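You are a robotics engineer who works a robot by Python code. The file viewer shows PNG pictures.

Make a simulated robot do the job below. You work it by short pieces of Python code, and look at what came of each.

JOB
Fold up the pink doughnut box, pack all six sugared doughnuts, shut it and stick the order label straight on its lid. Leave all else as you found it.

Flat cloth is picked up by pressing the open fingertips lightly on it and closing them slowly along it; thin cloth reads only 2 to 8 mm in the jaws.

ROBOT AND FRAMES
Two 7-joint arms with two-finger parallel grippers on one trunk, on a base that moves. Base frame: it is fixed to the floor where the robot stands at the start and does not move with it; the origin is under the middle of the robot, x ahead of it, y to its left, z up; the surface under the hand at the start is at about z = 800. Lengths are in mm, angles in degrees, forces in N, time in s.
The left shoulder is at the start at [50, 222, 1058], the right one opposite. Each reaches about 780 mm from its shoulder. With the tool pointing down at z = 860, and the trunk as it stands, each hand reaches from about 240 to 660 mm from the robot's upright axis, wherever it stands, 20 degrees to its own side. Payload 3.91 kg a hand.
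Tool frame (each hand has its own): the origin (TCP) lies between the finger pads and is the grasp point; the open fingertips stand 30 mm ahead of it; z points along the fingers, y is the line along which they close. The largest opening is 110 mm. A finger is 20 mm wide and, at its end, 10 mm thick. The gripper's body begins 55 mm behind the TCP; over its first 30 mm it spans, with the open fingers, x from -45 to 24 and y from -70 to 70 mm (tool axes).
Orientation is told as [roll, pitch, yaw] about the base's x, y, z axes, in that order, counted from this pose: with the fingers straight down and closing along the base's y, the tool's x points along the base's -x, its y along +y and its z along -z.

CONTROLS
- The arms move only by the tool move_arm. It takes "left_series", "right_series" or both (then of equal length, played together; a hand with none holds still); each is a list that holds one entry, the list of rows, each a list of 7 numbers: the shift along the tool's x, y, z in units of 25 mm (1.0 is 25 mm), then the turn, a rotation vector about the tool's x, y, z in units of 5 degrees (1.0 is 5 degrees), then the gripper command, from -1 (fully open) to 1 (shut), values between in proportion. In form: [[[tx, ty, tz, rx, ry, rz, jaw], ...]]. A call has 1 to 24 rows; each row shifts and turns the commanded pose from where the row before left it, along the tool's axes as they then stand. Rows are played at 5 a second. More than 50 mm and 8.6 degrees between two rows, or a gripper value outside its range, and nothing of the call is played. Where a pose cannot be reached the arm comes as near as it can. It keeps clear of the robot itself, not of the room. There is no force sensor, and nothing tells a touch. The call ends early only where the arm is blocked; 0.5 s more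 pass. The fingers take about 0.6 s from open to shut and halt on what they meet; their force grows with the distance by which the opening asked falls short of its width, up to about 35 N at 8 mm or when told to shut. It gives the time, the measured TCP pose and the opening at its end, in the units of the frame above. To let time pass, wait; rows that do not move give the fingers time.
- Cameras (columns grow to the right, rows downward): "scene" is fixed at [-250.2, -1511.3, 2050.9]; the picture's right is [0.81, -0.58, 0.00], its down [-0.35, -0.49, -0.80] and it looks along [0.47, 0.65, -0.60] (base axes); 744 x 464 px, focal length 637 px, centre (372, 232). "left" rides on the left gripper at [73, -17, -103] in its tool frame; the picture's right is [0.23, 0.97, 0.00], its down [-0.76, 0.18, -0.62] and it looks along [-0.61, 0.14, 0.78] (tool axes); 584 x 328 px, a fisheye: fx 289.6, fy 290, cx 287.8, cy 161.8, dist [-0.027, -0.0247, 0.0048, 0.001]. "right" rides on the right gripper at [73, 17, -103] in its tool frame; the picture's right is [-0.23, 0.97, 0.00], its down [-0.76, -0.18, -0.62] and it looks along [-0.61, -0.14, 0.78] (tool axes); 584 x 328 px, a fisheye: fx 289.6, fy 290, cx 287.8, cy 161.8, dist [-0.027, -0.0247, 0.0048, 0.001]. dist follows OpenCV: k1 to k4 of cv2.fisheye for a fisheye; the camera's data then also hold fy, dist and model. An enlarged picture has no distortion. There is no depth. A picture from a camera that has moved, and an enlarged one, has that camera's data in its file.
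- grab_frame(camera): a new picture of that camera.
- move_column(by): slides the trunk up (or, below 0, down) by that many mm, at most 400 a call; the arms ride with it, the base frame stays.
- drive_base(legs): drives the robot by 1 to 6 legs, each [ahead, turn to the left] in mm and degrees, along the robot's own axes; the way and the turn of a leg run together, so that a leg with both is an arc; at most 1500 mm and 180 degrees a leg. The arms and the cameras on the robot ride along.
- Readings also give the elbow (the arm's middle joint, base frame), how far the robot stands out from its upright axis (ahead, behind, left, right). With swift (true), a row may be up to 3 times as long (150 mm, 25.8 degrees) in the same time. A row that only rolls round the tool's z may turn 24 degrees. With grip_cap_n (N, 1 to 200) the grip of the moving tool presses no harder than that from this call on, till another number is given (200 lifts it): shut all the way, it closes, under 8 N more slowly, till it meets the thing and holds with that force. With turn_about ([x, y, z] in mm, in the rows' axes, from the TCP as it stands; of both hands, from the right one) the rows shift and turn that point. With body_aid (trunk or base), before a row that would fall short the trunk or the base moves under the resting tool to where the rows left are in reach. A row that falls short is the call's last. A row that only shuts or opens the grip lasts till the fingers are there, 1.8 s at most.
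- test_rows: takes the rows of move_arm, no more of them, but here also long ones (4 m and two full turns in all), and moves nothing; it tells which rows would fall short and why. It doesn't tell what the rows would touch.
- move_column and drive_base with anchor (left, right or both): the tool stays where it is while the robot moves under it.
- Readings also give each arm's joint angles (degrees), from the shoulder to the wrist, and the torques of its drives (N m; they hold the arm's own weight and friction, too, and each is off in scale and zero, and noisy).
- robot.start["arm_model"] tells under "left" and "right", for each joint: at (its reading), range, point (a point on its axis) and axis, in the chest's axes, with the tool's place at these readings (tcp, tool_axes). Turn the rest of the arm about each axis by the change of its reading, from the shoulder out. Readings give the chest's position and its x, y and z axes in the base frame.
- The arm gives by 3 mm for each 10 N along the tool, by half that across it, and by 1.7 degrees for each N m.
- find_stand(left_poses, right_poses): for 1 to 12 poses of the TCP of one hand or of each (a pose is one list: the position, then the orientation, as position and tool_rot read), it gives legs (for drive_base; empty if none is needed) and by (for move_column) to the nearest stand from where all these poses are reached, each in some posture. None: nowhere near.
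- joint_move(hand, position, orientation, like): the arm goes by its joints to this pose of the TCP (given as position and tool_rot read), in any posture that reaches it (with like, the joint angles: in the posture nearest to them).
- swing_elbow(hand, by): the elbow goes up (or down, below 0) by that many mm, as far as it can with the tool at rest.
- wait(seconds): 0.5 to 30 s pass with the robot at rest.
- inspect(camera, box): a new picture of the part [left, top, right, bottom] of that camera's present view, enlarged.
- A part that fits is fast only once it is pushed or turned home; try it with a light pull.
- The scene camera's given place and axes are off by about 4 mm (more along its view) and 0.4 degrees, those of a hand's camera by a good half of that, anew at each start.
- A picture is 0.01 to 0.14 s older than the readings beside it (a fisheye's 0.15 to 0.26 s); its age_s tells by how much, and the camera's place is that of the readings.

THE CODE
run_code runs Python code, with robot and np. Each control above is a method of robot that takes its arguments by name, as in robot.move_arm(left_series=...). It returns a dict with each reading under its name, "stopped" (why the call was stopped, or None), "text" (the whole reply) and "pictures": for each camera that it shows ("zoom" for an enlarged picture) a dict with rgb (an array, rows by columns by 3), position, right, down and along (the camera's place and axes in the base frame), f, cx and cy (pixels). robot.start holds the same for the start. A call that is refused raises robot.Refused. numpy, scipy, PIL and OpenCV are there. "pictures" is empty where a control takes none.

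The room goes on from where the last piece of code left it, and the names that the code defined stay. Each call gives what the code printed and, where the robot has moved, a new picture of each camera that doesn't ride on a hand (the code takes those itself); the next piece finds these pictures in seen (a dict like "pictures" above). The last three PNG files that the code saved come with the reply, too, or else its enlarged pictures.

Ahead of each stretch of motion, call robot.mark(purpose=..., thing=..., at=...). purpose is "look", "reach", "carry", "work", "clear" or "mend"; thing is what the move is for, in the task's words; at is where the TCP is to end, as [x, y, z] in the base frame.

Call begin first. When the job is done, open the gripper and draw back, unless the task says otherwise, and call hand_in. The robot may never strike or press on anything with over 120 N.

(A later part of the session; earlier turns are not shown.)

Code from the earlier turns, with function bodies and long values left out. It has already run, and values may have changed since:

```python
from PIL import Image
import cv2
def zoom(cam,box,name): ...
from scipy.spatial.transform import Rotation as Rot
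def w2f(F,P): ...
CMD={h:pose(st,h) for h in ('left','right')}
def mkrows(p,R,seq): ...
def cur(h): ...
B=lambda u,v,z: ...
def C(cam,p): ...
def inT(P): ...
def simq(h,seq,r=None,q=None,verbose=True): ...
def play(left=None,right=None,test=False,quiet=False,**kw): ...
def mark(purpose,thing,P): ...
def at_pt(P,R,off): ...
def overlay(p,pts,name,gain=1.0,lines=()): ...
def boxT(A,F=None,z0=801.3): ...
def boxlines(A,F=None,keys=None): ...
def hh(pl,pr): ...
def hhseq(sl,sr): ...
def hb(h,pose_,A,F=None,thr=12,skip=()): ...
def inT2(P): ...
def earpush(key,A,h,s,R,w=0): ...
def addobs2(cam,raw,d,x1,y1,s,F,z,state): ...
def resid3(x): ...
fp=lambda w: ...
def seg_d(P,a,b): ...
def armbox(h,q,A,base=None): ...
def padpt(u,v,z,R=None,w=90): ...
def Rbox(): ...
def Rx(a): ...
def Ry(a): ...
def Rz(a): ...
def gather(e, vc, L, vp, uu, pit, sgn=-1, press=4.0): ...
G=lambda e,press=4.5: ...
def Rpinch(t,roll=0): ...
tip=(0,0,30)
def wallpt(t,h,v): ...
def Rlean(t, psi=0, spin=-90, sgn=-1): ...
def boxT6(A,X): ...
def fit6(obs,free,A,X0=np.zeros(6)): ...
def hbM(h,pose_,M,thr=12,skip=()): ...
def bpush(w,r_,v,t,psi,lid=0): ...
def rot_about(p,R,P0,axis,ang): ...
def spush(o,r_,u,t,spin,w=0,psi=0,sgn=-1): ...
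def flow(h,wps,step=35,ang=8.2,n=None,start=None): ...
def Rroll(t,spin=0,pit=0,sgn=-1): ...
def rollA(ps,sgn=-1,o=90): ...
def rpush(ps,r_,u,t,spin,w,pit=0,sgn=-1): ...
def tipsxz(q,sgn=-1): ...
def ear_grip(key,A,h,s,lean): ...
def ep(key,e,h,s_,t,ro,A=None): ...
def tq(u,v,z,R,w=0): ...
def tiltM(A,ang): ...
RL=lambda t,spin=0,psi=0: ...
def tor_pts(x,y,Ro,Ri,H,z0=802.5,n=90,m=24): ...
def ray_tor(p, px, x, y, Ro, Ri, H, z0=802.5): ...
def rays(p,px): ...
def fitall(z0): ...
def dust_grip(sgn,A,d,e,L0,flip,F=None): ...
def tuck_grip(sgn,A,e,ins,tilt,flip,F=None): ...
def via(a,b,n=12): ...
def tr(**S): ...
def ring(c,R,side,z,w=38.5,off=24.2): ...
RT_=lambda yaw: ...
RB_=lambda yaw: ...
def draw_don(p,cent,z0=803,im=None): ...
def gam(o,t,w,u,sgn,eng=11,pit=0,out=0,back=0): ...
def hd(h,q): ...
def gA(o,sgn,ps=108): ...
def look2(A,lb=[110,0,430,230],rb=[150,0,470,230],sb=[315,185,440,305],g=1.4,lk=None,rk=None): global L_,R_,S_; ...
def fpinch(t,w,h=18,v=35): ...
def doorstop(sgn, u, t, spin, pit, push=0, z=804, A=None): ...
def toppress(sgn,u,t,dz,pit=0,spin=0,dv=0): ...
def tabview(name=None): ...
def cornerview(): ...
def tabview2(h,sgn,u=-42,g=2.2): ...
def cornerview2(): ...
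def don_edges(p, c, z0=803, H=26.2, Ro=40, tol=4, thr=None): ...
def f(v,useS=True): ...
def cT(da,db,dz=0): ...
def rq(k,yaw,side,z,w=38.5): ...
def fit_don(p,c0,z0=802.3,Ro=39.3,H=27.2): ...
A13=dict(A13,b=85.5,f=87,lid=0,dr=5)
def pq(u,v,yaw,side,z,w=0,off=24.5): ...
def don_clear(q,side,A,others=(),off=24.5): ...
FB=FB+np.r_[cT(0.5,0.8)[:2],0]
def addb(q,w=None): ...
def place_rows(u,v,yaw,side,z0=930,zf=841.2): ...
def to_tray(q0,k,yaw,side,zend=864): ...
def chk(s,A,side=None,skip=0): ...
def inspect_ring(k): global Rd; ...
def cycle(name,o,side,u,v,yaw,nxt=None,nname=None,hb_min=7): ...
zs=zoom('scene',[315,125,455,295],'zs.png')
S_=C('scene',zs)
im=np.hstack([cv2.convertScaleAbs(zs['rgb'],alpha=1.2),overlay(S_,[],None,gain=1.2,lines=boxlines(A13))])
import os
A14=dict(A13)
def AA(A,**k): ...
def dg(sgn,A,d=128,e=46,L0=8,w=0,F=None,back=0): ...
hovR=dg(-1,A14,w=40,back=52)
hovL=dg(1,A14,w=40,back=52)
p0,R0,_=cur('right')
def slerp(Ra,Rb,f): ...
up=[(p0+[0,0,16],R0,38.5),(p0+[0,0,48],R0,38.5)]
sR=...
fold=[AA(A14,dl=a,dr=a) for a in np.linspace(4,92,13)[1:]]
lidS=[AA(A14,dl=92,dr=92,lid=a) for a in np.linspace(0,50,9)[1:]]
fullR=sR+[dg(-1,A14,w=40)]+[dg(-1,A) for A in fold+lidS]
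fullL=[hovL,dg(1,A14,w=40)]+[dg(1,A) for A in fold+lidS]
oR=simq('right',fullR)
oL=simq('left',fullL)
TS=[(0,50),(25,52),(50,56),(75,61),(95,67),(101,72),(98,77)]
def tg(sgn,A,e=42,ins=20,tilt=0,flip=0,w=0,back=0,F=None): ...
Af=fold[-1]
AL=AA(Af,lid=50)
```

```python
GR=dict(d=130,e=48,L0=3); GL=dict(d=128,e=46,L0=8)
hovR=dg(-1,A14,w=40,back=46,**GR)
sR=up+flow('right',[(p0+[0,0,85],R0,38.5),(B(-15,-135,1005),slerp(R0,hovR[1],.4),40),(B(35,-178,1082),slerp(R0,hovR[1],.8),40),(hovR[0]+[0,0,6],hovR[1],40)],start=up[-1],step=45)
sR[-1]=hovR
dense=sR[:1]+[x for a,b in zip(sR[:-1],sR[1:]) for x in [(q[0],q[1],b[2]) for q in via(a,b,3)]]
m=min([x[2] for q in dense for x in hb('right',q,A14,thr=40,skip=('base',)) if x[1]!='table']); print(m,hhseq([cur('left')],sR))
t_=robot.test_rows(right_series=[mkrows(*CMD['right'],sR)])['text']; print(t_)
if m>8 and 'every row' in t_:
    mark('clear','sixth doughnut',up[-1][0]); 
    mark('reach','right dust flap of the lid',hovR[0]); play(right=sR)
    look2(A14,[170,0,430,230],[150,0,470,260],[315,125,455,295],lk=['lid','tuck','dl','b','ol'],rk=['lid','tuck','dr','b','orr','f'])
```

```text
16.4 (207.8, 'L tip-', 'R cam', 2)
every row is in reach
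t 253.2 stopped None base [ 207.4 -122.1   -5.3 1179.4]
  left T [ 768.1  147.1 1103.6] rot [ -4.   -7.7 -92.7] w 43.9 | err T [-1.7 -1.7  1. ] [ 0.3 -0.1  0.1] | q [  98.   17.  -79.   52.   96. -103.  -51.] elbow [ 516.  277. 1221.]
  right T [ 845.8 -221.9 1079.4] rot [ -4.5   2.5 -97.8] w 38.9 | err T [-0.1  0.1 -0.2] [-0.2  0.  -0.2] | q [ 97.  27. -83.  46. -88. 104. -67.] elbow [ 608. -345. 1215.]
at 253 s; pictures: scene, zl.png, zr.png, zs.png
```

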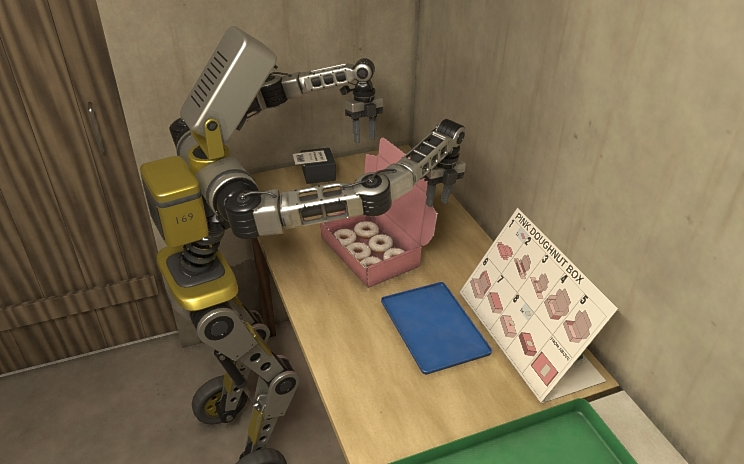

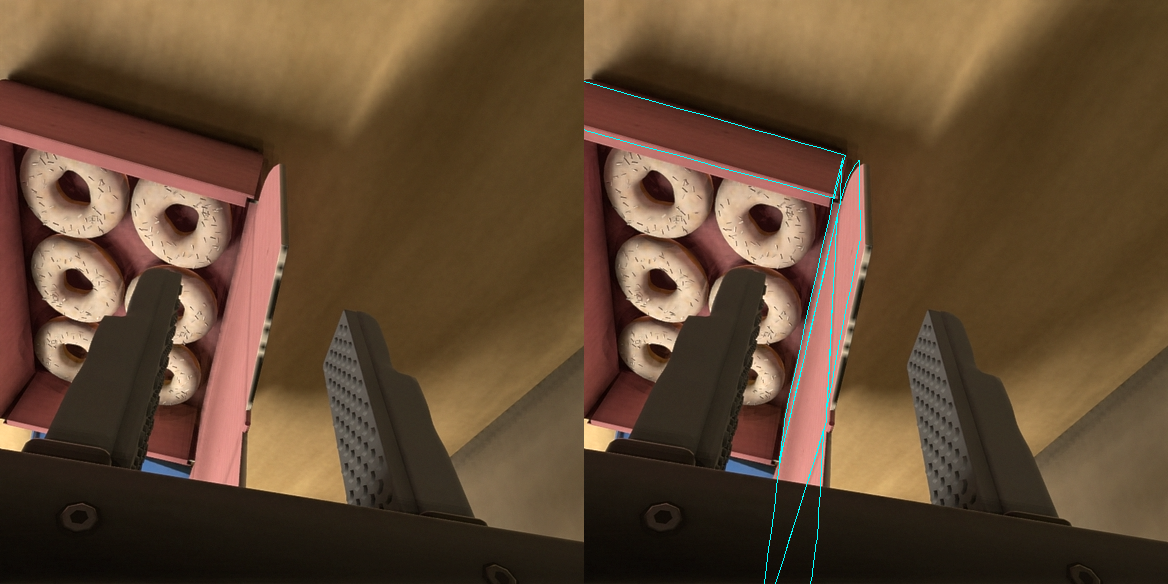

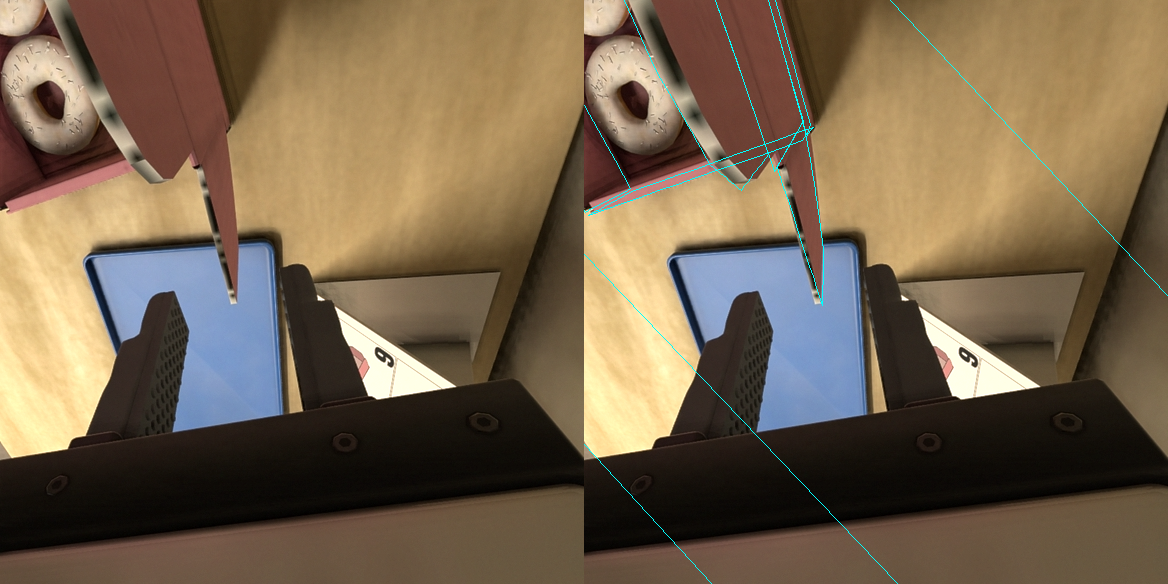

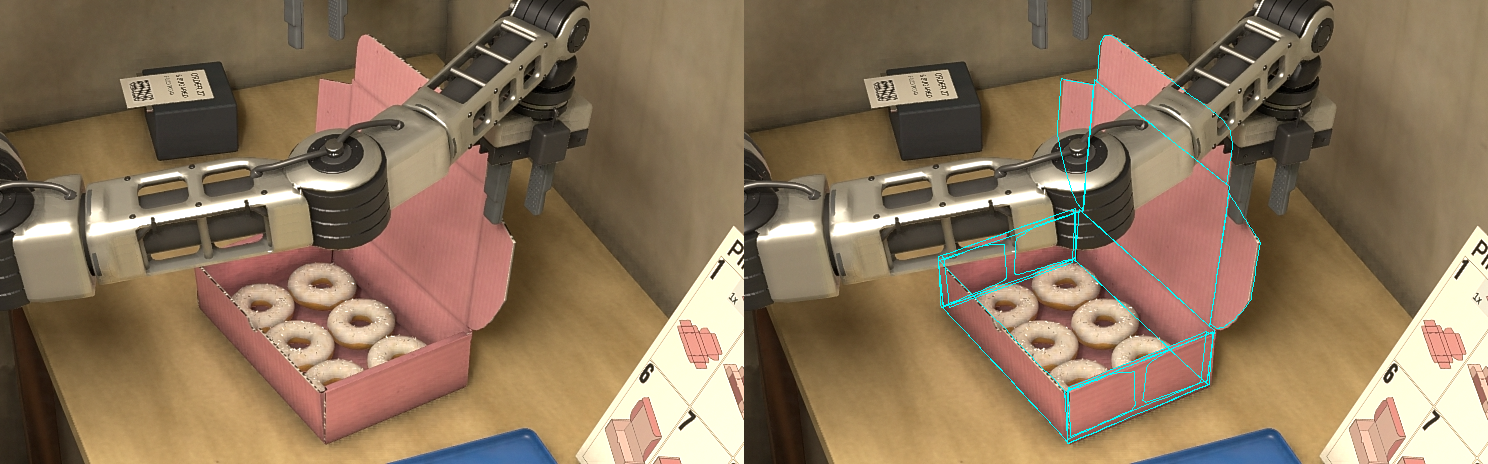

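```python
A14.update(dr=5.2,lid=-0.2,dl=2)
gL=dg(1,A14,**GL); gR=dg(-1,A14,**GR)
sL=[dg(1,A14,w=36,back=42,**GL),dg(1,A14,w=28,back=16,**GL),dg(1,A14,w=22,**GL)]
sR=[dg(-1,A14,w=34,back=28,**GR),dg(-1,A14,w=28,back=10,**GR),dg(-1,A14,w=22,**GR)]
mL=min([x[2] for q in sL for x in hb('left',q,A14,thr=40)]); mR=min([x[2] for q in sR for x in hb('right',q,A14,thr=40)]); print(mL,mR,hb('right',sR[-1],A14,thr=15),hb('left',sL[-1],A14,thr=15))
if min(mL,mR)>5:
    mark('reach','dust flaps of the lid',gR[0]); play(left=sL,right=sR,quiet=True,grip_cap_n=200)
    play(left=[gL],right=[gR],grip_cap_n=200)
    look2(A14,[170,0,430,230],[150,0,470,260],[315,125,455,295],lk=['lid','tuck','dl','b','ol'],rk=['lid','dr','b','orr'])
```

```text
9.7 9.7 [('cam', 'tuck', 12.4), ('tip+', 'dr', 9.7), ('tip-', 'dr', 9.7), ('fin+', 'dr', 9.9), ('fin-', 'dr', 9.9)] [('tip+', 'dl', 9.7), ('tip-', 'dl', 9.7), ('fin+', 'dl', 9.7), ('fin-', 'dl', 9.7)]
t 254.8 stopped None base [ 206.4 -122.1   -5.3 1177.1]
  left T [ 772.6  131.5 1032.6] rot [ -4.3  -7.3 -90.5] w 2.4 | err T [-1.  -1.2  1.2] [ 0.5 -0.4  0.3] | q [ 92.  17. -83.  55.  96. -95. -47.] elbow [ 521.  278. 1188.]
  right T [ 841.6 -221.4 1032.2] rot [ -4.7   2.3 -99.1] w 1.9 | err T [ 0.1 -1.1 -1.7] [-0.3  0.1 -0.3] | q [ 92.  29. -84.  52. -89. 100. -64.] elbow [ 603. -360. 1188.]
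at 255 s; pictures: scene, zl.png, zr.png, zs.png
```

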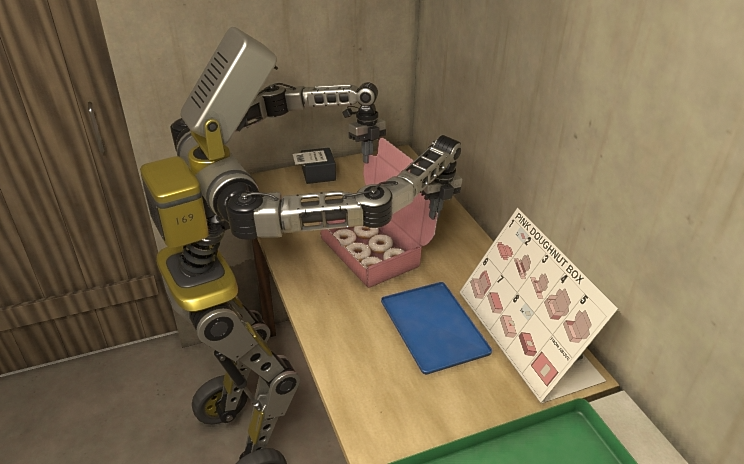

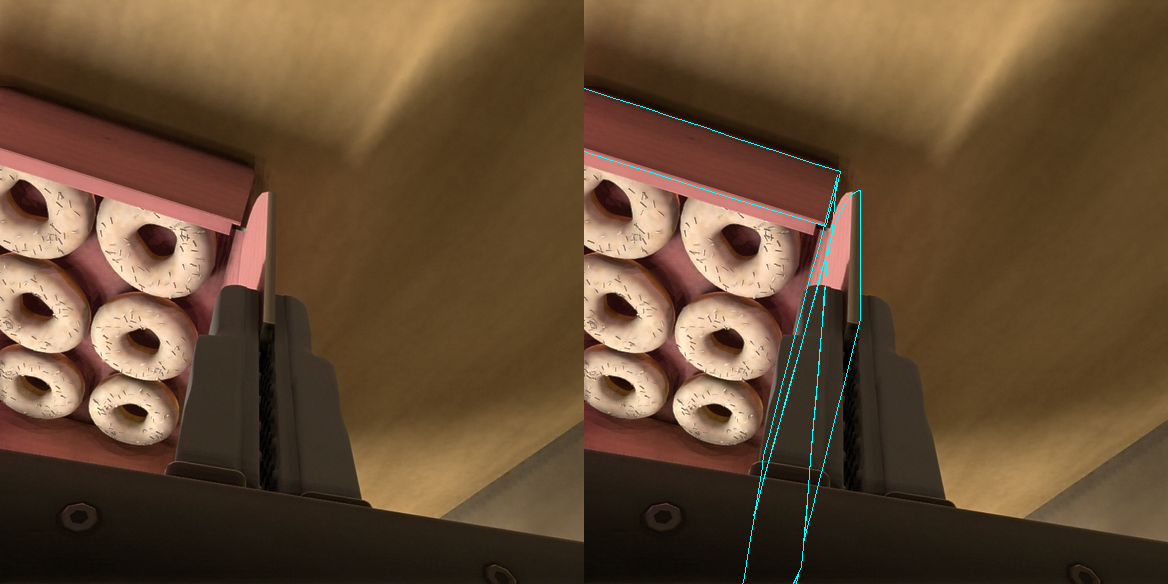

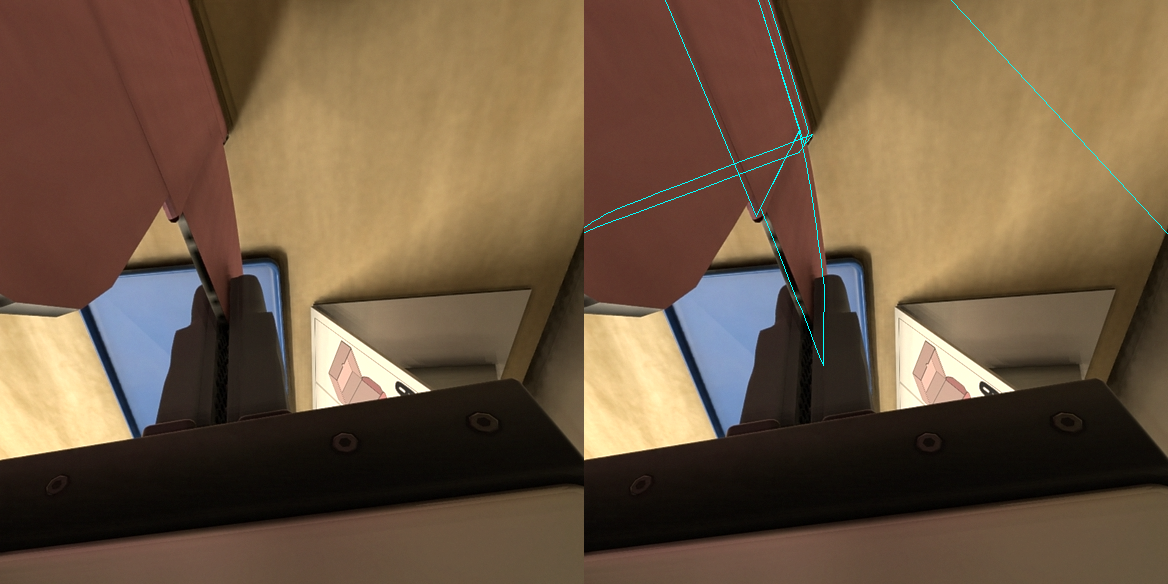

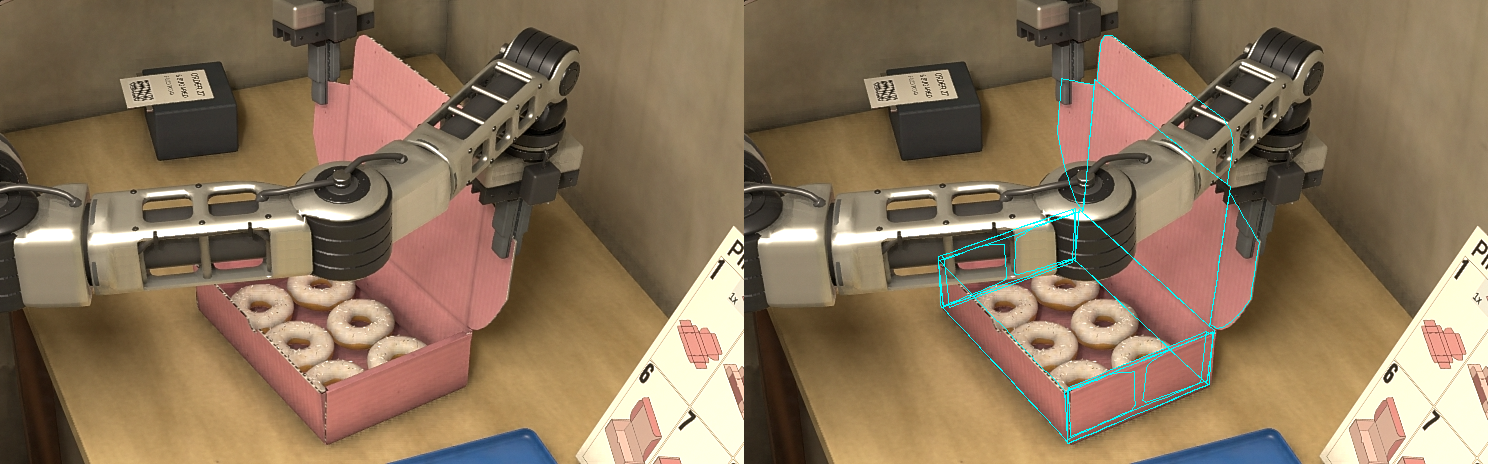

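```python
fs=np.linspace(0,1,14)[1:]
fold=[AA(A14,dl=2+95*f,dr=5.2+91.8*f) for f in fs]
sL=[dg(1,A,**GL) for A in fold]; sR=[dg(-1,A,**GR) for A in fold]
mL=min([x[2] for q,A in zip(sL,fold) for x in hb('left',q,A,thr=40,skip=('dl',))]); mR=min([x[2] for q,A in zip(sR,fold) for x in hb('right',q,A,thr=40,skip=('dr',))]); print(mL,mR,hhseq(sL,sR))
t_=robot.test_rows(left_series=[mkrows(*CMD['left'],sL)],right_series=[mkrows(*CMD['right'],sR)])['text']; print(t_)
if min(mL,mR)>6 and 'short' not in t_:
    mark('work','dust flaps of the lid',sR[-1][0]); play(left=sL,right=sR)
    A15=fold[-1]
    look2(A15,[170,0,430,230],[150,0,470,260],[315,125,455,295],lk=['lid','dl','b','ol','sl','il'],rk=['lid','dr','b','orr','sr'])
```

```text
10.7 13.9 (130.8, 'L housing', 'R housing', 12)
every row is in reach
t 258.1 stopped None base [ 207.3 -122.9   -5.3 1178.6]
  left T [ 737.    66.8 1036.8] rot [ 0.4 -3.3  3.6] w 2.4 | err T [-0.7 -1.4  1.5] [-0.2  0.   0. ] | q [ 94.  15. -87.  73.  89. -94.  67.] elbow [ 524.  267. 1198.]
  right T [ 787.8 -177.  1037.3] rot [  0.5  -1.3 169.9] w 1.9 | err T [ 0.8 -2.3 -0.2] [ 0.  -0.4  0.3] | q [ 92.  34. -84.  75. -90.  99.  46.] elbow [ 596. -385. 1188.]
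at 258 s; pictures: scene, zl.png, zr.png, zs.png
```

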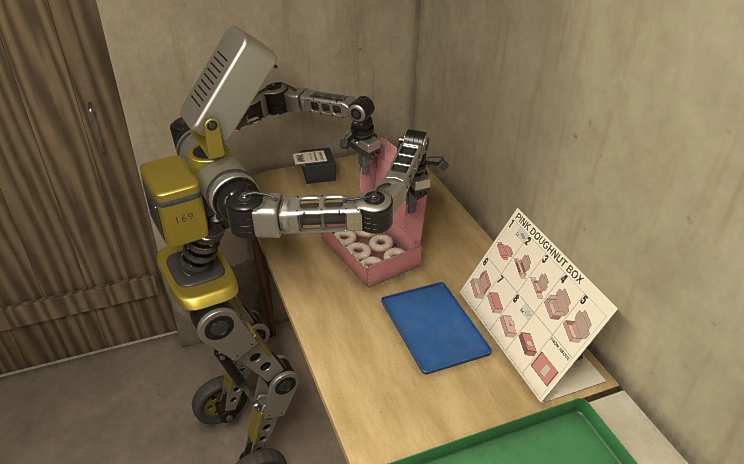

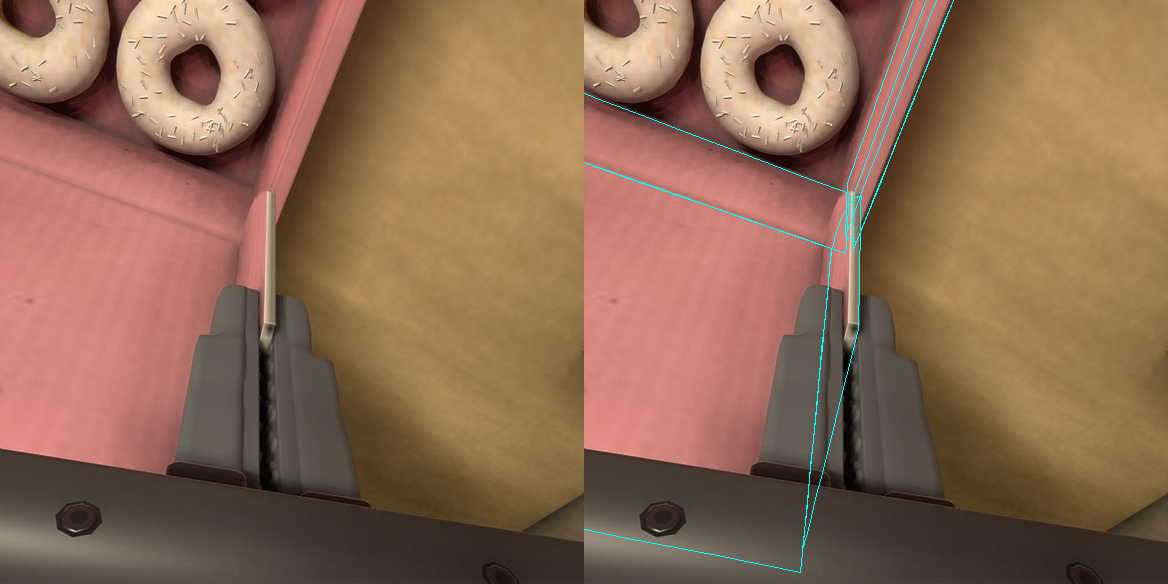

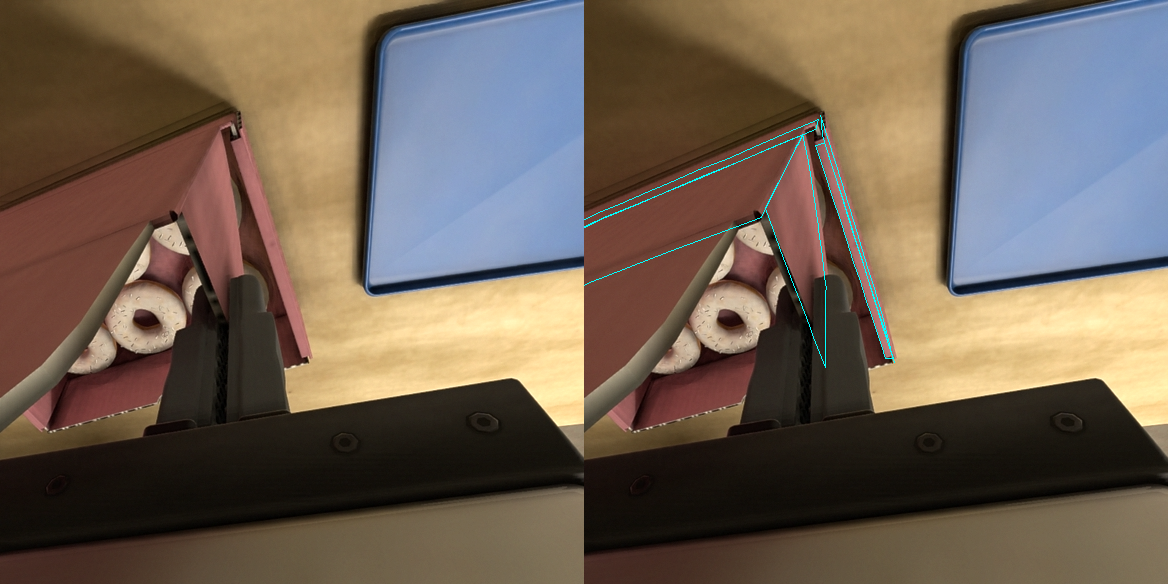

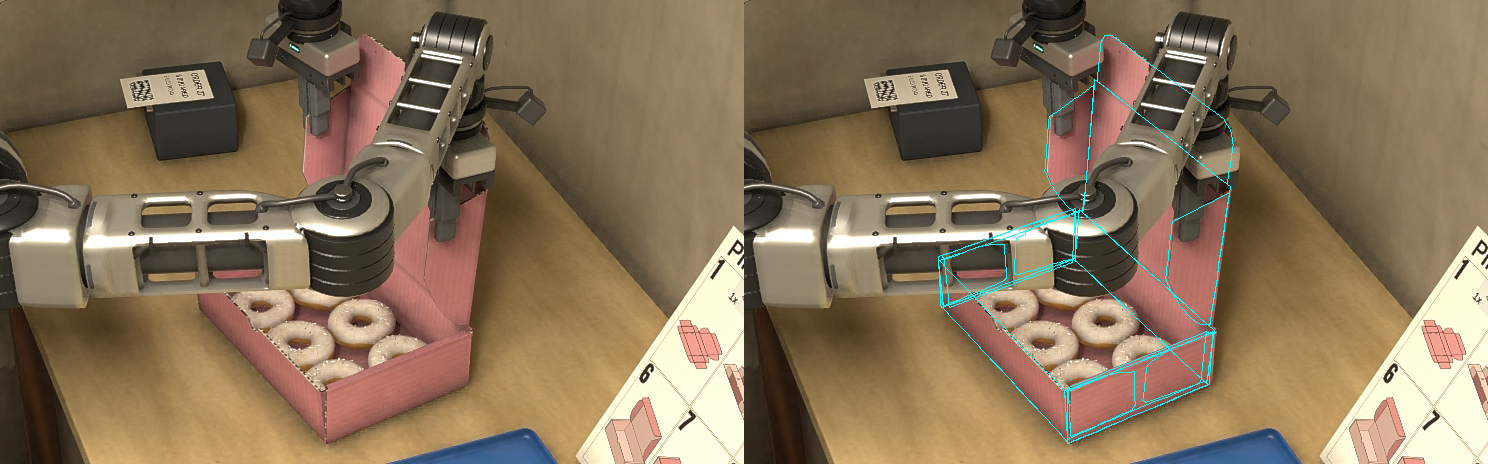

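```python
def lidseq(l1,n): return [AA(A15,lid=l) for l in np.linspace(A15['lid'],l1,n+1)[1:]]
for l1 in (56,54,52,50,48):
    ls=lidseq(l1,9); sL=[dg(1,A,**GL) for A in ls]; sR=[dg(-1,A,**GR) for A in ls]
    ex=[dg(-1,ls[-1],back=40,w=20,**GR)]; exl=[dg(1,ls[-1],back=40,w=20,**GL)]
    t_=robot.test_rows(left_series=[mkrows(*CMD['left'],sL+exl)],right_series=[mkrows(*CMD['right'],sR+ex)])['text']; print(l1,t_)
    oR=simq('right',sR+ex,verbose=False); oL=simq('left',sL+exl,verbose=False); print(oR[-2][0].round(),oR[-1][0].round(),oL[-2][0].round(),oL[-1][0].round())
print(hb('left',sL[-1],ls[-1],thr=30,skip=('dl',)),hb('right',sR[-1],ls[-1],thr=30,skip=('dr',)))
```

```text
56 right hand would fall short: row 9, 10 (row 9: joint 5 at its end (1 is at the shoulder); short by 15.0 mm and 5.0 degrees; the last pose is in reach with the trunk moved by 50.0 mm; with body_aid the robot looks for a place from which the rows are in reach)
[  65.   63.  -99.  138. -177.   74.   99.] [  66.   66.  -99.  147. -177.   79.   99.] [  83.   16. -118.  125.   15. -102.  128.] [  83.   14. -116.  132.   17. -111.  130.]
54 right hand would fall short: row 9, 10 (row 9: joint 5 at its end (1 is at the shoulder); short by 9.0 mm and 3.0 degrees; the last pose is in reach with the trunk moved by 50.0 mm; with body_aid the robot looks for a place from which the rows are in reach)
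[  67.   63.  -98.  138. -172.   74.   97.] [  68.   66.  -97.  147. -171.   79.   97.] [  84.   17. -116.  126.   18. -101.  127.] [  84.   15. -114.  132.   21. -109.  128.]
52 right hand would fall short: row 9, 10 (row 9: joint 5 at its end (1 is at the shoulder); short by 4.0 mm and 1.0 degrees; the last pose is in reach with the trunk moved by 50.0 mm; with body_aid the robot looks for a place from which the rows are in reach)
[  69.   63.  -96.  138. -167.   74.   95.] [  71.   66.  -96.  147. -165.   79.   95.] [  85.   18. -114.  126.   21.  -99.  125.] [  86.   16. -112.  133.   24. -107.  127.]
50 right hand would fall short: row 10 (row 10: joint 4 at its end (1 is at the shoulder); short by 11.0 mm and 0.0 degrees; the last pose is in reach with the trunk moved by 50.0 mm; with body_aid the robot looks for a place from which the rows are in reach)
[  71.   63.  -95.  138. -162.   74.   94.] [  73.   66.  -94.  146. -159.   79.   94.] [  86.   19. -112.  126.   24.  -98.  124.] [  87.   17. -110.  133.   28. -106.  126.]
48 right hand would fall short: row 10 (row 10: joint 4 at its end (1 is at the shoulder); short by 7.0 mm and 0.0 degrees; the last pose is in reach with the trunk moved by 50.0 mm; with body_aid the robot looks for a place from which the rows are in reach)
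[  73.   63.  -94.  137. -157.   74.   92.] [  75.   66.  -93.  145. -153.   79.   92.] [  87.   20. -111.  126.   27.  -96.  122.] [  88.   18. -108.  132.   31. -104.  124.]
[('housing', 'tuck', 25.9), ('block', 'tuck', 10.7)] [('housing', 'tuck', 20.4), ('cyl', 'tuck', 27.8), ('cam', 'tuck', 23.9)]
at 258 s; pictures: scene
```

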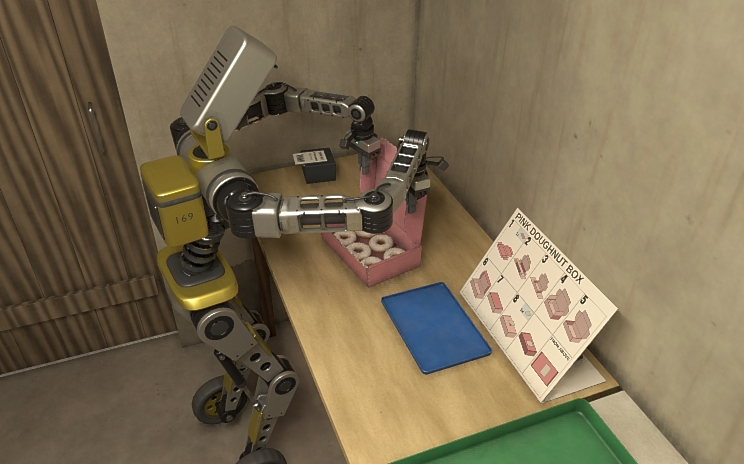

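```python
def simshift(h,seq,dz=0,da=0,q=None):
    sh=np.array([0,0,dz])+cT(da,0,0)
    pre=[(cur(h)[0]-sh*f,cur(h)[1],0) for f in (.25,.5,.75,1)]
    return simq(h,pre+[(p-sh,R,w) for p,R,w in seq],verbose=False,q=q)[4:]
for dz,da in ((0,0),(50,0),(0,-50),(0,-80)):
  for l1 in (52,56):
    ls=lidseq(l1,9); sL=[dg(1,A,**GL) for A in ls]; sR=[dg(-1,A,**GR) for A in ls]
    ex=[dg(-1,ls[-1],back=30,w=20,**GR)]; exl=[dg(1,ls[-1],back=30,w=20,**GL)]
    oR=simshift('right',sR+ex,dz,da); oL=simshift('left',sL+exl,dz,da); print(dz,da,l1,oR[0][0].round(),oR[-2][0].round(),oR[-1][0].round(),oL[-2][0].round())
```

```text
0 0 52 [ 91.  39. -83.  87. -93.  95.  52.] [  69.   63.  -96.  138. -167.   74.   95.] [  70.   65.  -96.  145. -165.   78.   95.] [  85.   18. -114.  126.   21.  -99.  125.]
0 0 56 [ 91.  40. -83.  88. -93.  94.  53.] [  65.   63.  -99.  138. -177.   74.   99.] [  66.   65.  -99.  145. -177.   78.   99.] [  83.   16. -118.  125.   15. -102.  128.]
50 0 52 [ 86.  40. -86.  87. -96.  89.  53.] [  62.   61.  -99.  133. -177.   70.   99.] [  62.   63.  -99.  139. -176.   74.   99.] [  78.   17. -118.  120.   13.  -97.  126.]
50 0 56 [ 86.  40. -86.  88. -97.  89.  53.] [  58.   60. -101.  132. -186.   71.  103.] [  58.   63. -101.  138. -187.   74.  103.] [  76.   16. -121.  119.    8. -100.  129.]
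0 -50 52 [ 92.  33. -84.  70. -94.  94.  43.] [  71.   61.  -94.  129. -162.   67.   91.] [  72.   64.  -93.  135. -160.   71.   91.] [  85.   18. -112.  117.   22.  -91.  120.]
0 -50 56 [ 92.  33. -84.  71. -94.  93.  43.] [  67.   61.  -95.  129. -171.   67.   95.] [  68.   64.  -95.  136. -171.   70.   95.] [  84.   17. -115.  117.   16.  -93.  123.]
0 -80 52 [ 92.  27. -85.  58. -94.  93.  36.] [  72.   59.  -93.  122. -159.   63.   88.] [  73.   62.  -92.  129. -157.   67.   88.] [  86.   18. -111.  111.   23.  -86.  117.]
0 -80 56 [ 92.  28. -85.  60. -94.  93.  37.] [  68.   59.  -94.  123. -168.   63.   93.] [  69.   63.  -93.  130. -167.   66.   93.] [  84.   17. -114.  111.   17.  -88.  121.]
at 258 s; pictures: none, as the robot has not moved
```

```python
ls=lidseq(50,8); sL=[dg(1,A,**GL) for A in ls]; sR=[dg(-1,A,**GR) for A in ls]; A16=ls[-1]
def dgo(sgn,A,dd,de,dv,w,G):
    p,R,_=dg(sgn,A,**G); M=boxT(A)['lid']; return (p+dd*M[:3,0]+de*M[:3,2]+sgn*dv*M[:3,1],R,w)
okx=False
for dd,de in ((12,30),(18,24),(8,34)):
    ex=[dgo(-1,A16,dd,de,0,18,GR),dgo(-1,A16,dd,de,45,18,GR),dgo(-1,A16,dd,de,90,18,GR)]
    t_=robot.test_rows(left_series=[mkrows(*CMD['left'],sL+[sL[-1]]*3)],right_series=[mkrows(*CMD['right'],sR+ex)])['text']; print(dd,de,t_)
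    A_=AA(A16,dl=88,dr=88); print([x[0].round()[3:5] for x in simq('right',sR+ex,verbose=False)[-4:]],[hb('right',q,A_,thr=15) for q in [ex[0]]+via(ex[0],ex[1],3)])
    okx|='short' not in t_
if okx:
    mark('work','lid of the box',sR[-1][0]); play(left=sL,right=sR)
    look2(A16,[170,0,430,230],[150,0,470,260],[315,125,455,295],lk=['lid','dl','b','ol','sl','il'],rk=['lid','dr','b','orr','sr'])
```

```text
12 30 right hand would fall short: row 9 (row 9: joint 5 at its end (1 is at the shoulder); short by 20.0 mm and 0.0 degrees; another posture of the arm reaches the last pose; with body_aid the robot looks for a place from which the rows are in reach)
[array([ 138., -162.]), array([ 142., -168.]), array([ 142., -168.]), array([ 139., -166.])] [[('tip+', 'dr', 3.6), ('tip-', 'dr', 14.7)], [('tip+', 'dr', 7.5), ('tip-', 'dr', 1.0)], [('tip-', 'dr', 12.1)], []]
18 24 right hand would fall short: row 9 (row 9: joint 4, 5 at its end (1 is at the shoulder); short by 8.0 mm and 0.0 degrees; another posture of the arm reaches the last pose; with body_aid the robot looks for a place from which the rows are in reach)
[array([ 138., -162.]), array([ 143., -166.]), array([ 143., -166.]), array([ 140., -164.])] [[('tip+', 'dr', 0.5), ('tip-', 'dr', 14.4)], [('tip+', 'dr', 6.4), ('tip-', 'dr', -2.4)], [('tip-', 'dr', 11.3)], []]
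8 34 right hand would fall short: row 9 (row 9: joint 5 at its end (1 is at the shoulder); short by 20.0 mm and 0.0 degrees; another posture of the arm reaches the last pose; with body_aid the robot looks for a place from which the rows are in reach)
[array([ 138., -162.]), array([ 142., -169.]), array([ 141., -169.]), array([ 139., -167.])] [[('tip+', 'dr', 7.4)], [('tip+', 'dr', 9.6), ('tip-', 'dr', 5.0)], [('tip-', 'dr', 13.2)], []]
at 258 s; pictures: scene
```

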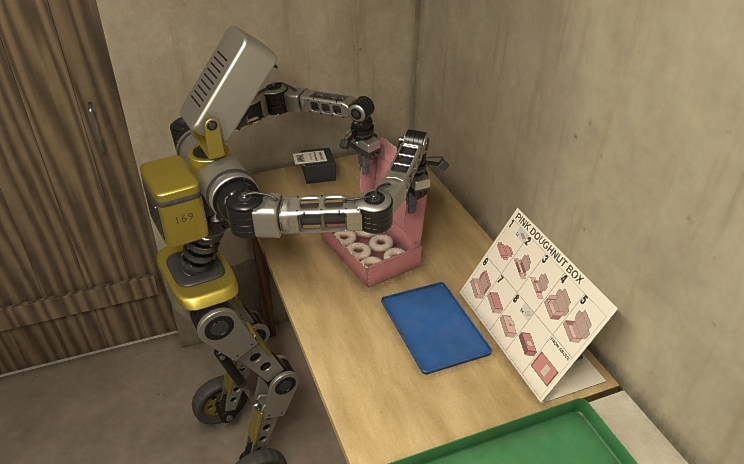

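```python
def peel(A,ang,dd,dv,w,piv=150):
    p,R,_=dg(-1,A,**GR); M=boxT(A)['lid']; p,R=rot_about(p,R,p-piv*R[:,2],M[:3,1],ang); return (p+dd*M[:3,0]-dv*M[:3,1],R,w)
A_=AA(A16,dl=88,dr=88); okx=False
for ang,dd in ((12,8),(14,12),(10,16)):
    ex=[peel(A16,ang/2,dd/2,0,20),peel(A16,ang,dd,3,20),peel(A16,ang+4,dd,45,20),peel(A16,ang+10,dd,90,20)]
    t_=robot.test_rows(left_series=[mkrows(*CMD['left'],sL+[sL[-1]]*4)],right_series=[mkrows(*CMD['right'],sR+ex)])['text']; print(ang,dd,t_)
    print([x[0].round()[3:5] for x in simq('right',sR+ex,verbose=False)[-5:]],[hb('right',q,A_,thr=15) for q in ex[:2]+[(a,b,20) for a,b,c in via(ex[1],ex[2],3)]])
    okx|='short' not in t_
if okx:
    mark('work','lid of the box',sR[-1][0]); play(left=sL,right=sR)
    look2(A16,[170,0,430,230],[150,0,470,260],[315,125,455,295],lk=['lid','dl','b','ol','sl','il'],rk=['lid','dr','b','orr','sr'])
```

```text
12 8 every row is in reach
[array([ 138., -162.]), array([ 138., -154.]), array([ 139., -147.]), array([ 138., -141.]), array([ 135., -130.])] [[('tip+', 'dr', 0.7), ('fin+', 'dr', 9.5)], [('tip+', 'dr', 10.6), ('tip-', 'dr', 14.7)], [('tip-', 'dr', 10.4)], [('tip-', 'dr', 13.7)], []]
14 12 every row is in reach
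[array([ 138., -162.]), array([ 139., -153.]), array([ 139., -144.]), array([ 139., -138.]), array([ 136., -128.])] [[('tip+', 'dr', 1.1), ('fin+', 'dr', 12.1)], [], [], [], []]
10 16 every row is in reach
[array([ 138., -162.]), array([ 139., -155.]), array([ 141., -149.]), array([ 140., -142.]), array([ 137., -132.])] [[('tip+', 'dr', 0.4), ('fin+', 'dr', 12.3)], [('tip+', 'dr', 6.8), ('tip-', 'dr', 12.9)], [('tip-', 'dr', 5.7)], [('tip-', 'dr', 9.5)], []]
t 260.1 stopped None base [ 207.2 -121.2   -5.3 1175.3]
  left T [628.9  45.5 950.8] rot [ -8.5 -52.7   8.5] w 2.4 | err T [-0.2 -1.   1.7] [-0.2  0.3  0.2] | q [  87.   18. -113.  126.   26.  -98.  125.] elbow [ 515.  285. 1154.]
  right T [ 677.7 -196.   952.9] rot [ -7.3  47.9 166.1] w 1.9 | err T [1.2 0.8 1.8] [-0.1  0.2 -0.1] | q [  71.   63.  -96.  138. -161.   74.   93.] elbow [ 505. -506. 1126.]
at 260 s; pictures: scene, zl.png, zr.png, zs.png
```

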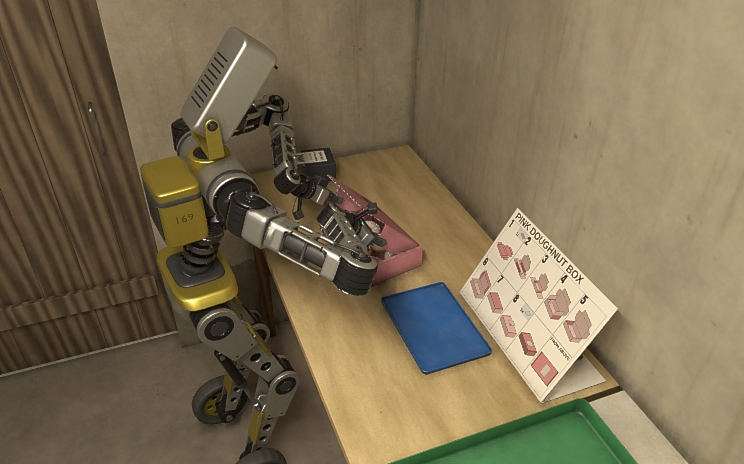

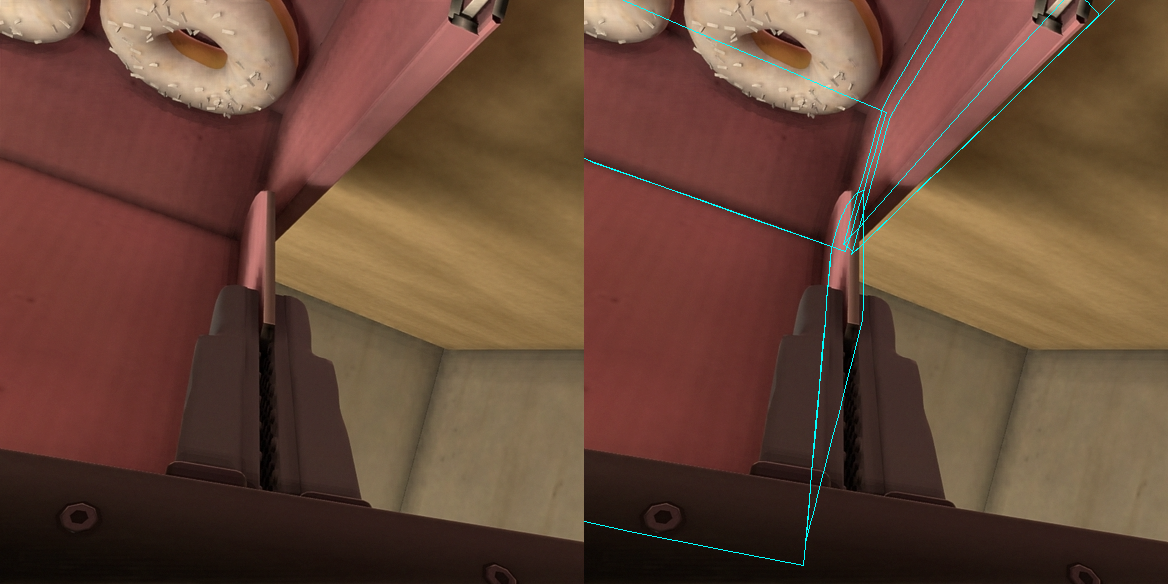

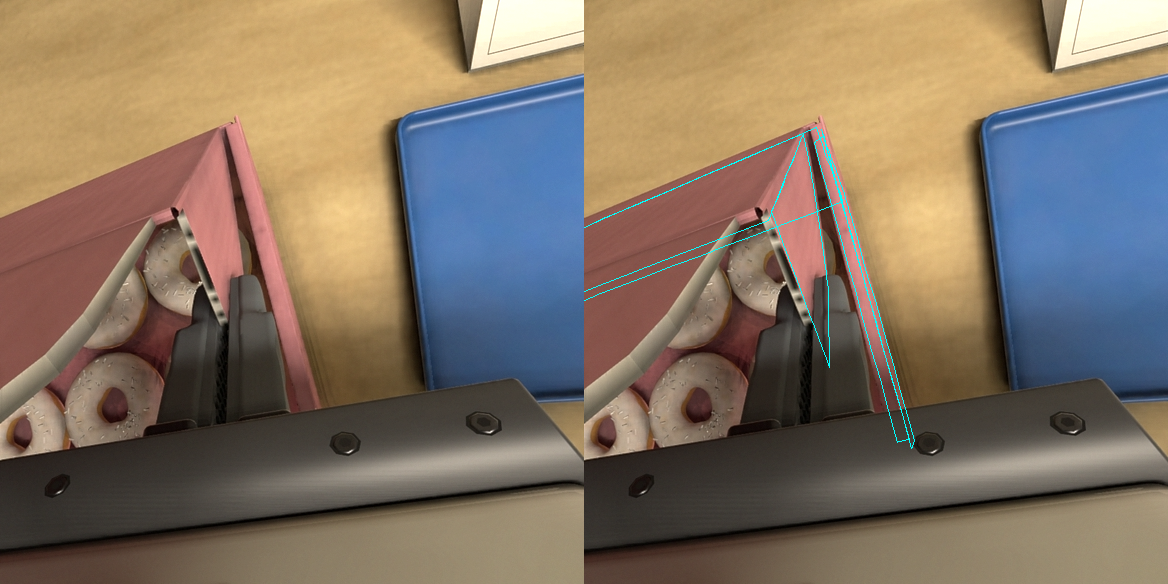

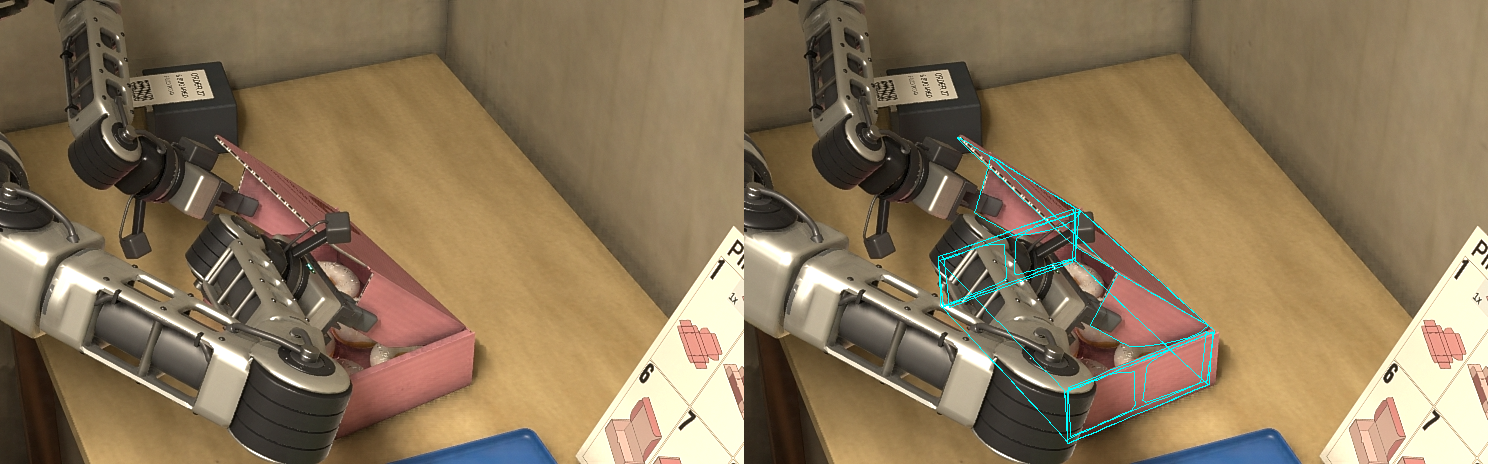

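```python
FB_old=FB.copy(); 
def shiftF(F,du,dv,dy=0):
    c,s=np.cos(np.radians(F[2])),np.sin(np.radians(F[2])); return np.array([F[0]+c*du-s*dv,F[1]+s*du+c*dv,F[2]+dy])
Fn=shiftF(FB_old,5.5,0); An=AA(A16,b=89.5,lid=46)
zl=zoom('left',[200,0,500,200],'zl.png'); L_=C('left',zl)
Image.fromarray(np.hstack([cv2.convertScaleAbs(zl['rgb'],alpha=1.5),overlay(L_,[],None,gain=1.5,lines=boxlines(An,Fn,keys=['ol','sl','il','f','b','lid','base']))])).save('zl.png')
zr=zoom('right',[170,30,370,200],'zr.png'); R_=C('right',zr)
Image.fromarray(np.hstack([cv2.convertScaleAbs(zr['rgb'],alpha=1.4),overlay(R_,[],None,gain=1.4,lines=boxlines(An,Fn,keys=['orr','sr','b','lid','dr']))])).save('zr.png')
zs=zoom('scene',[320,165,440,290],'zs.png'); S_=C('scene',zs)
Image.fromarray(np.hstack([cv2.convertScaleAbs(zs['rgb'],alpha=1.3),overlay(S_,[],None,gain=1.3,lines=boxlines(An,Fn,keys=['orr','ol','lid','tuck','dl','dr','f']))])).save('zs.png')
print([j['range'] for j in robot.start['arm_model']['left']['joints']] if 'joints' in robot.start['arm_model']['left'] else robot.start['arm_model']['left'].keys())
```

```text
dict_keys(['at', 'range', 'point', 'axis', 'slides', 'tcp', 'tool_axes'])
at 260 s; pictures: zl.png, zr.png, zs.png
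```

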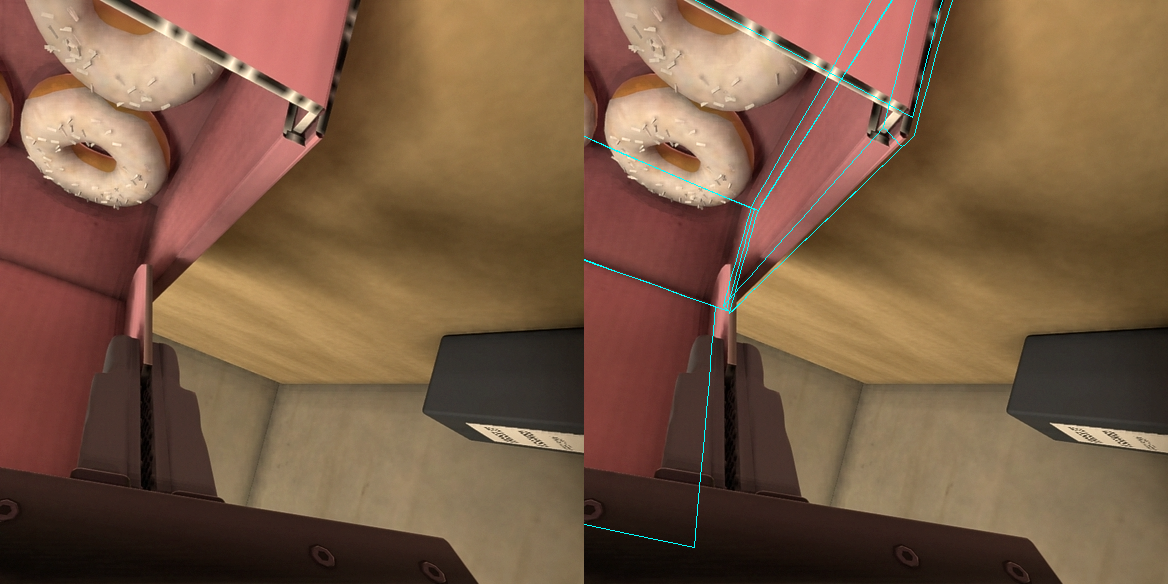

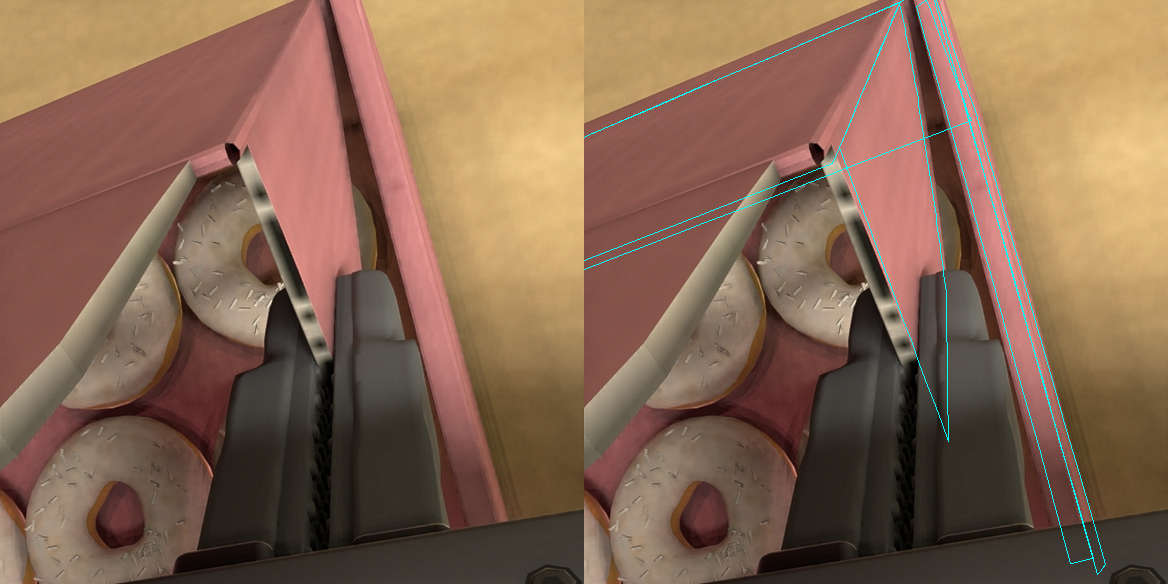

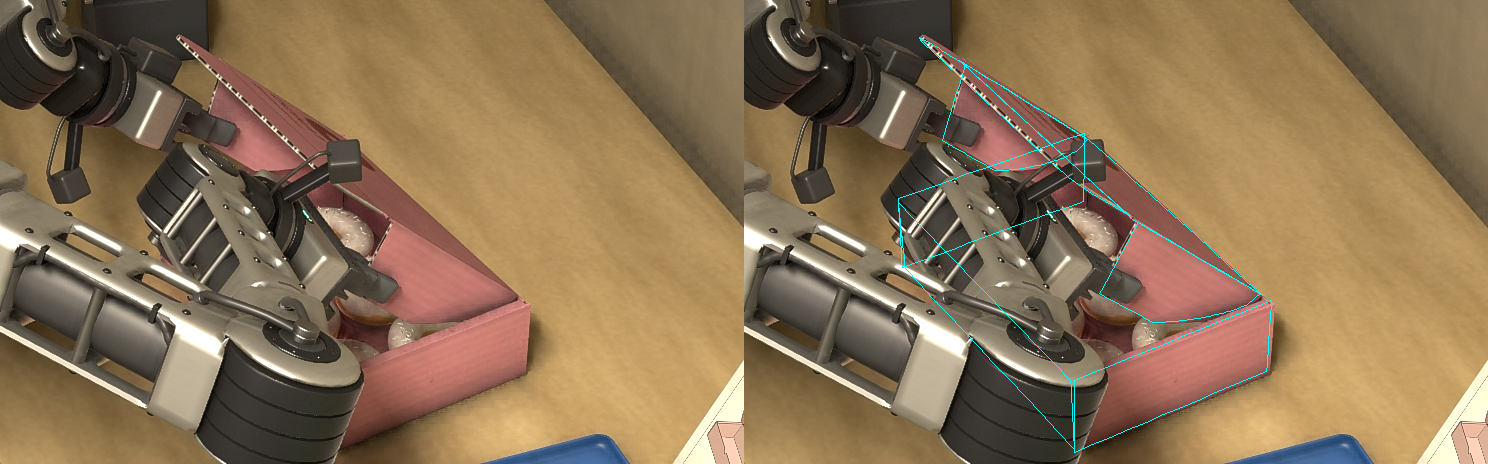

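```python
FB[:]=shiftF(Fn,0.3,-1.2); A17=AA(An,dl=89)
print(robot.start['arm_model']['left']['range'])
GT=dict(e=40,ins=17,tilt=11)
p0,R0,_=cur('left'); Ml=boxT(A17)['lid']
op=(p0+3*Ml[:3,1],R0,24)
b1=(op[0]-18*R0[:,2],R0,24); b2=(op[0]-36*R0[:,2]+3*Ml[:3,1],R0,24)
pre=tg(1,A17,w=32,back=32,**GT)
def tippath(a,b,n,bulge):
    ta=a[0]+a[1]@np.array(tip); tb=b[0]+b[1]@np.array(tip); out=[]
    for f in np.linspace(0,1,n+1)[1:]:
        R=slerp(a[1],b[1],f); out.append((at_pt(ta+(tb-ta)*f+bulge*np.sin(np.pi*f),R,tip),R,a[2]+(b[2]-a[2])*f))
    return out
ang=np.degrees(np.linalg.norm(Rot.from_matrix(b2[1].T@pre[1]).as_rotvec())); n=int(np.ceil(ang/8.3)); print(ang,n)
sL=[op,b1,b2]+tippath(b2,pre,n,22*Ml[:3,1]+10*Ml[:3,2])
for q in sL: print(hb('left',q,A17,thr=14),end=' ')
print(); print(hhseq(sL,[cur('right')])); oo=simq('left',sL)
t_=robot.test_rows(left_series=[mkrows(*CMD['left'],sL)])['text']; print(t_)
print([armbox('left',x[0],A17) for x in oo[::4]], [x[2].round() for x in oo[::4]])
```

```text
[[-66.0, 170.0], [-23.0, 147.0], [-147.0, 147.0], [2.0, 144.0], [-164.0, 164.0], [-115.0, 115.0], [-172.0, 172.0]]
125.72627612870494 16
[('block', 'tuck', 11.2), ('tip+', 'dl', 6.6), ('tip-', 'dl', 11.5), ('fin+', 'dl', 8.4), ('fin-', 'dl', 11.9)] [('tip+', 'dl', 6.6), ('tip-', 'dl', 12.0)] [('tip-', 'dl', 11.2)] [('tip-', 'dl', 11.7)] [] [] [] [] [] [] [] [] [] [] [] [] [] [] [] 
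(133.7, 'L housing', 'R housing', 1)
 sim left qmin [  87.   18. -168.   95. -117. -104.  123.] qmax [ 110.   37. -111.  143.   28.  -71.  156.] elbow b [284. 376.] end elbow [ 484.  324. 1250.] sw 156 err 0.1
every row is in reach
[(85, 'fore', 'tuck'), (143, 'fore', 'tuck'), (190, 'fore', 'tuck'), (202, 'fore', 'ol'), (195, 'fore', 'dl')] [array([ 480.,   16., 1062.]), array([ 423.,   57., 1059.]), array([ 411.,  153., 1010.]), array([459., 233., 979.]), array([554., 274., 980.])]
at 260 s; pictures: scene
```

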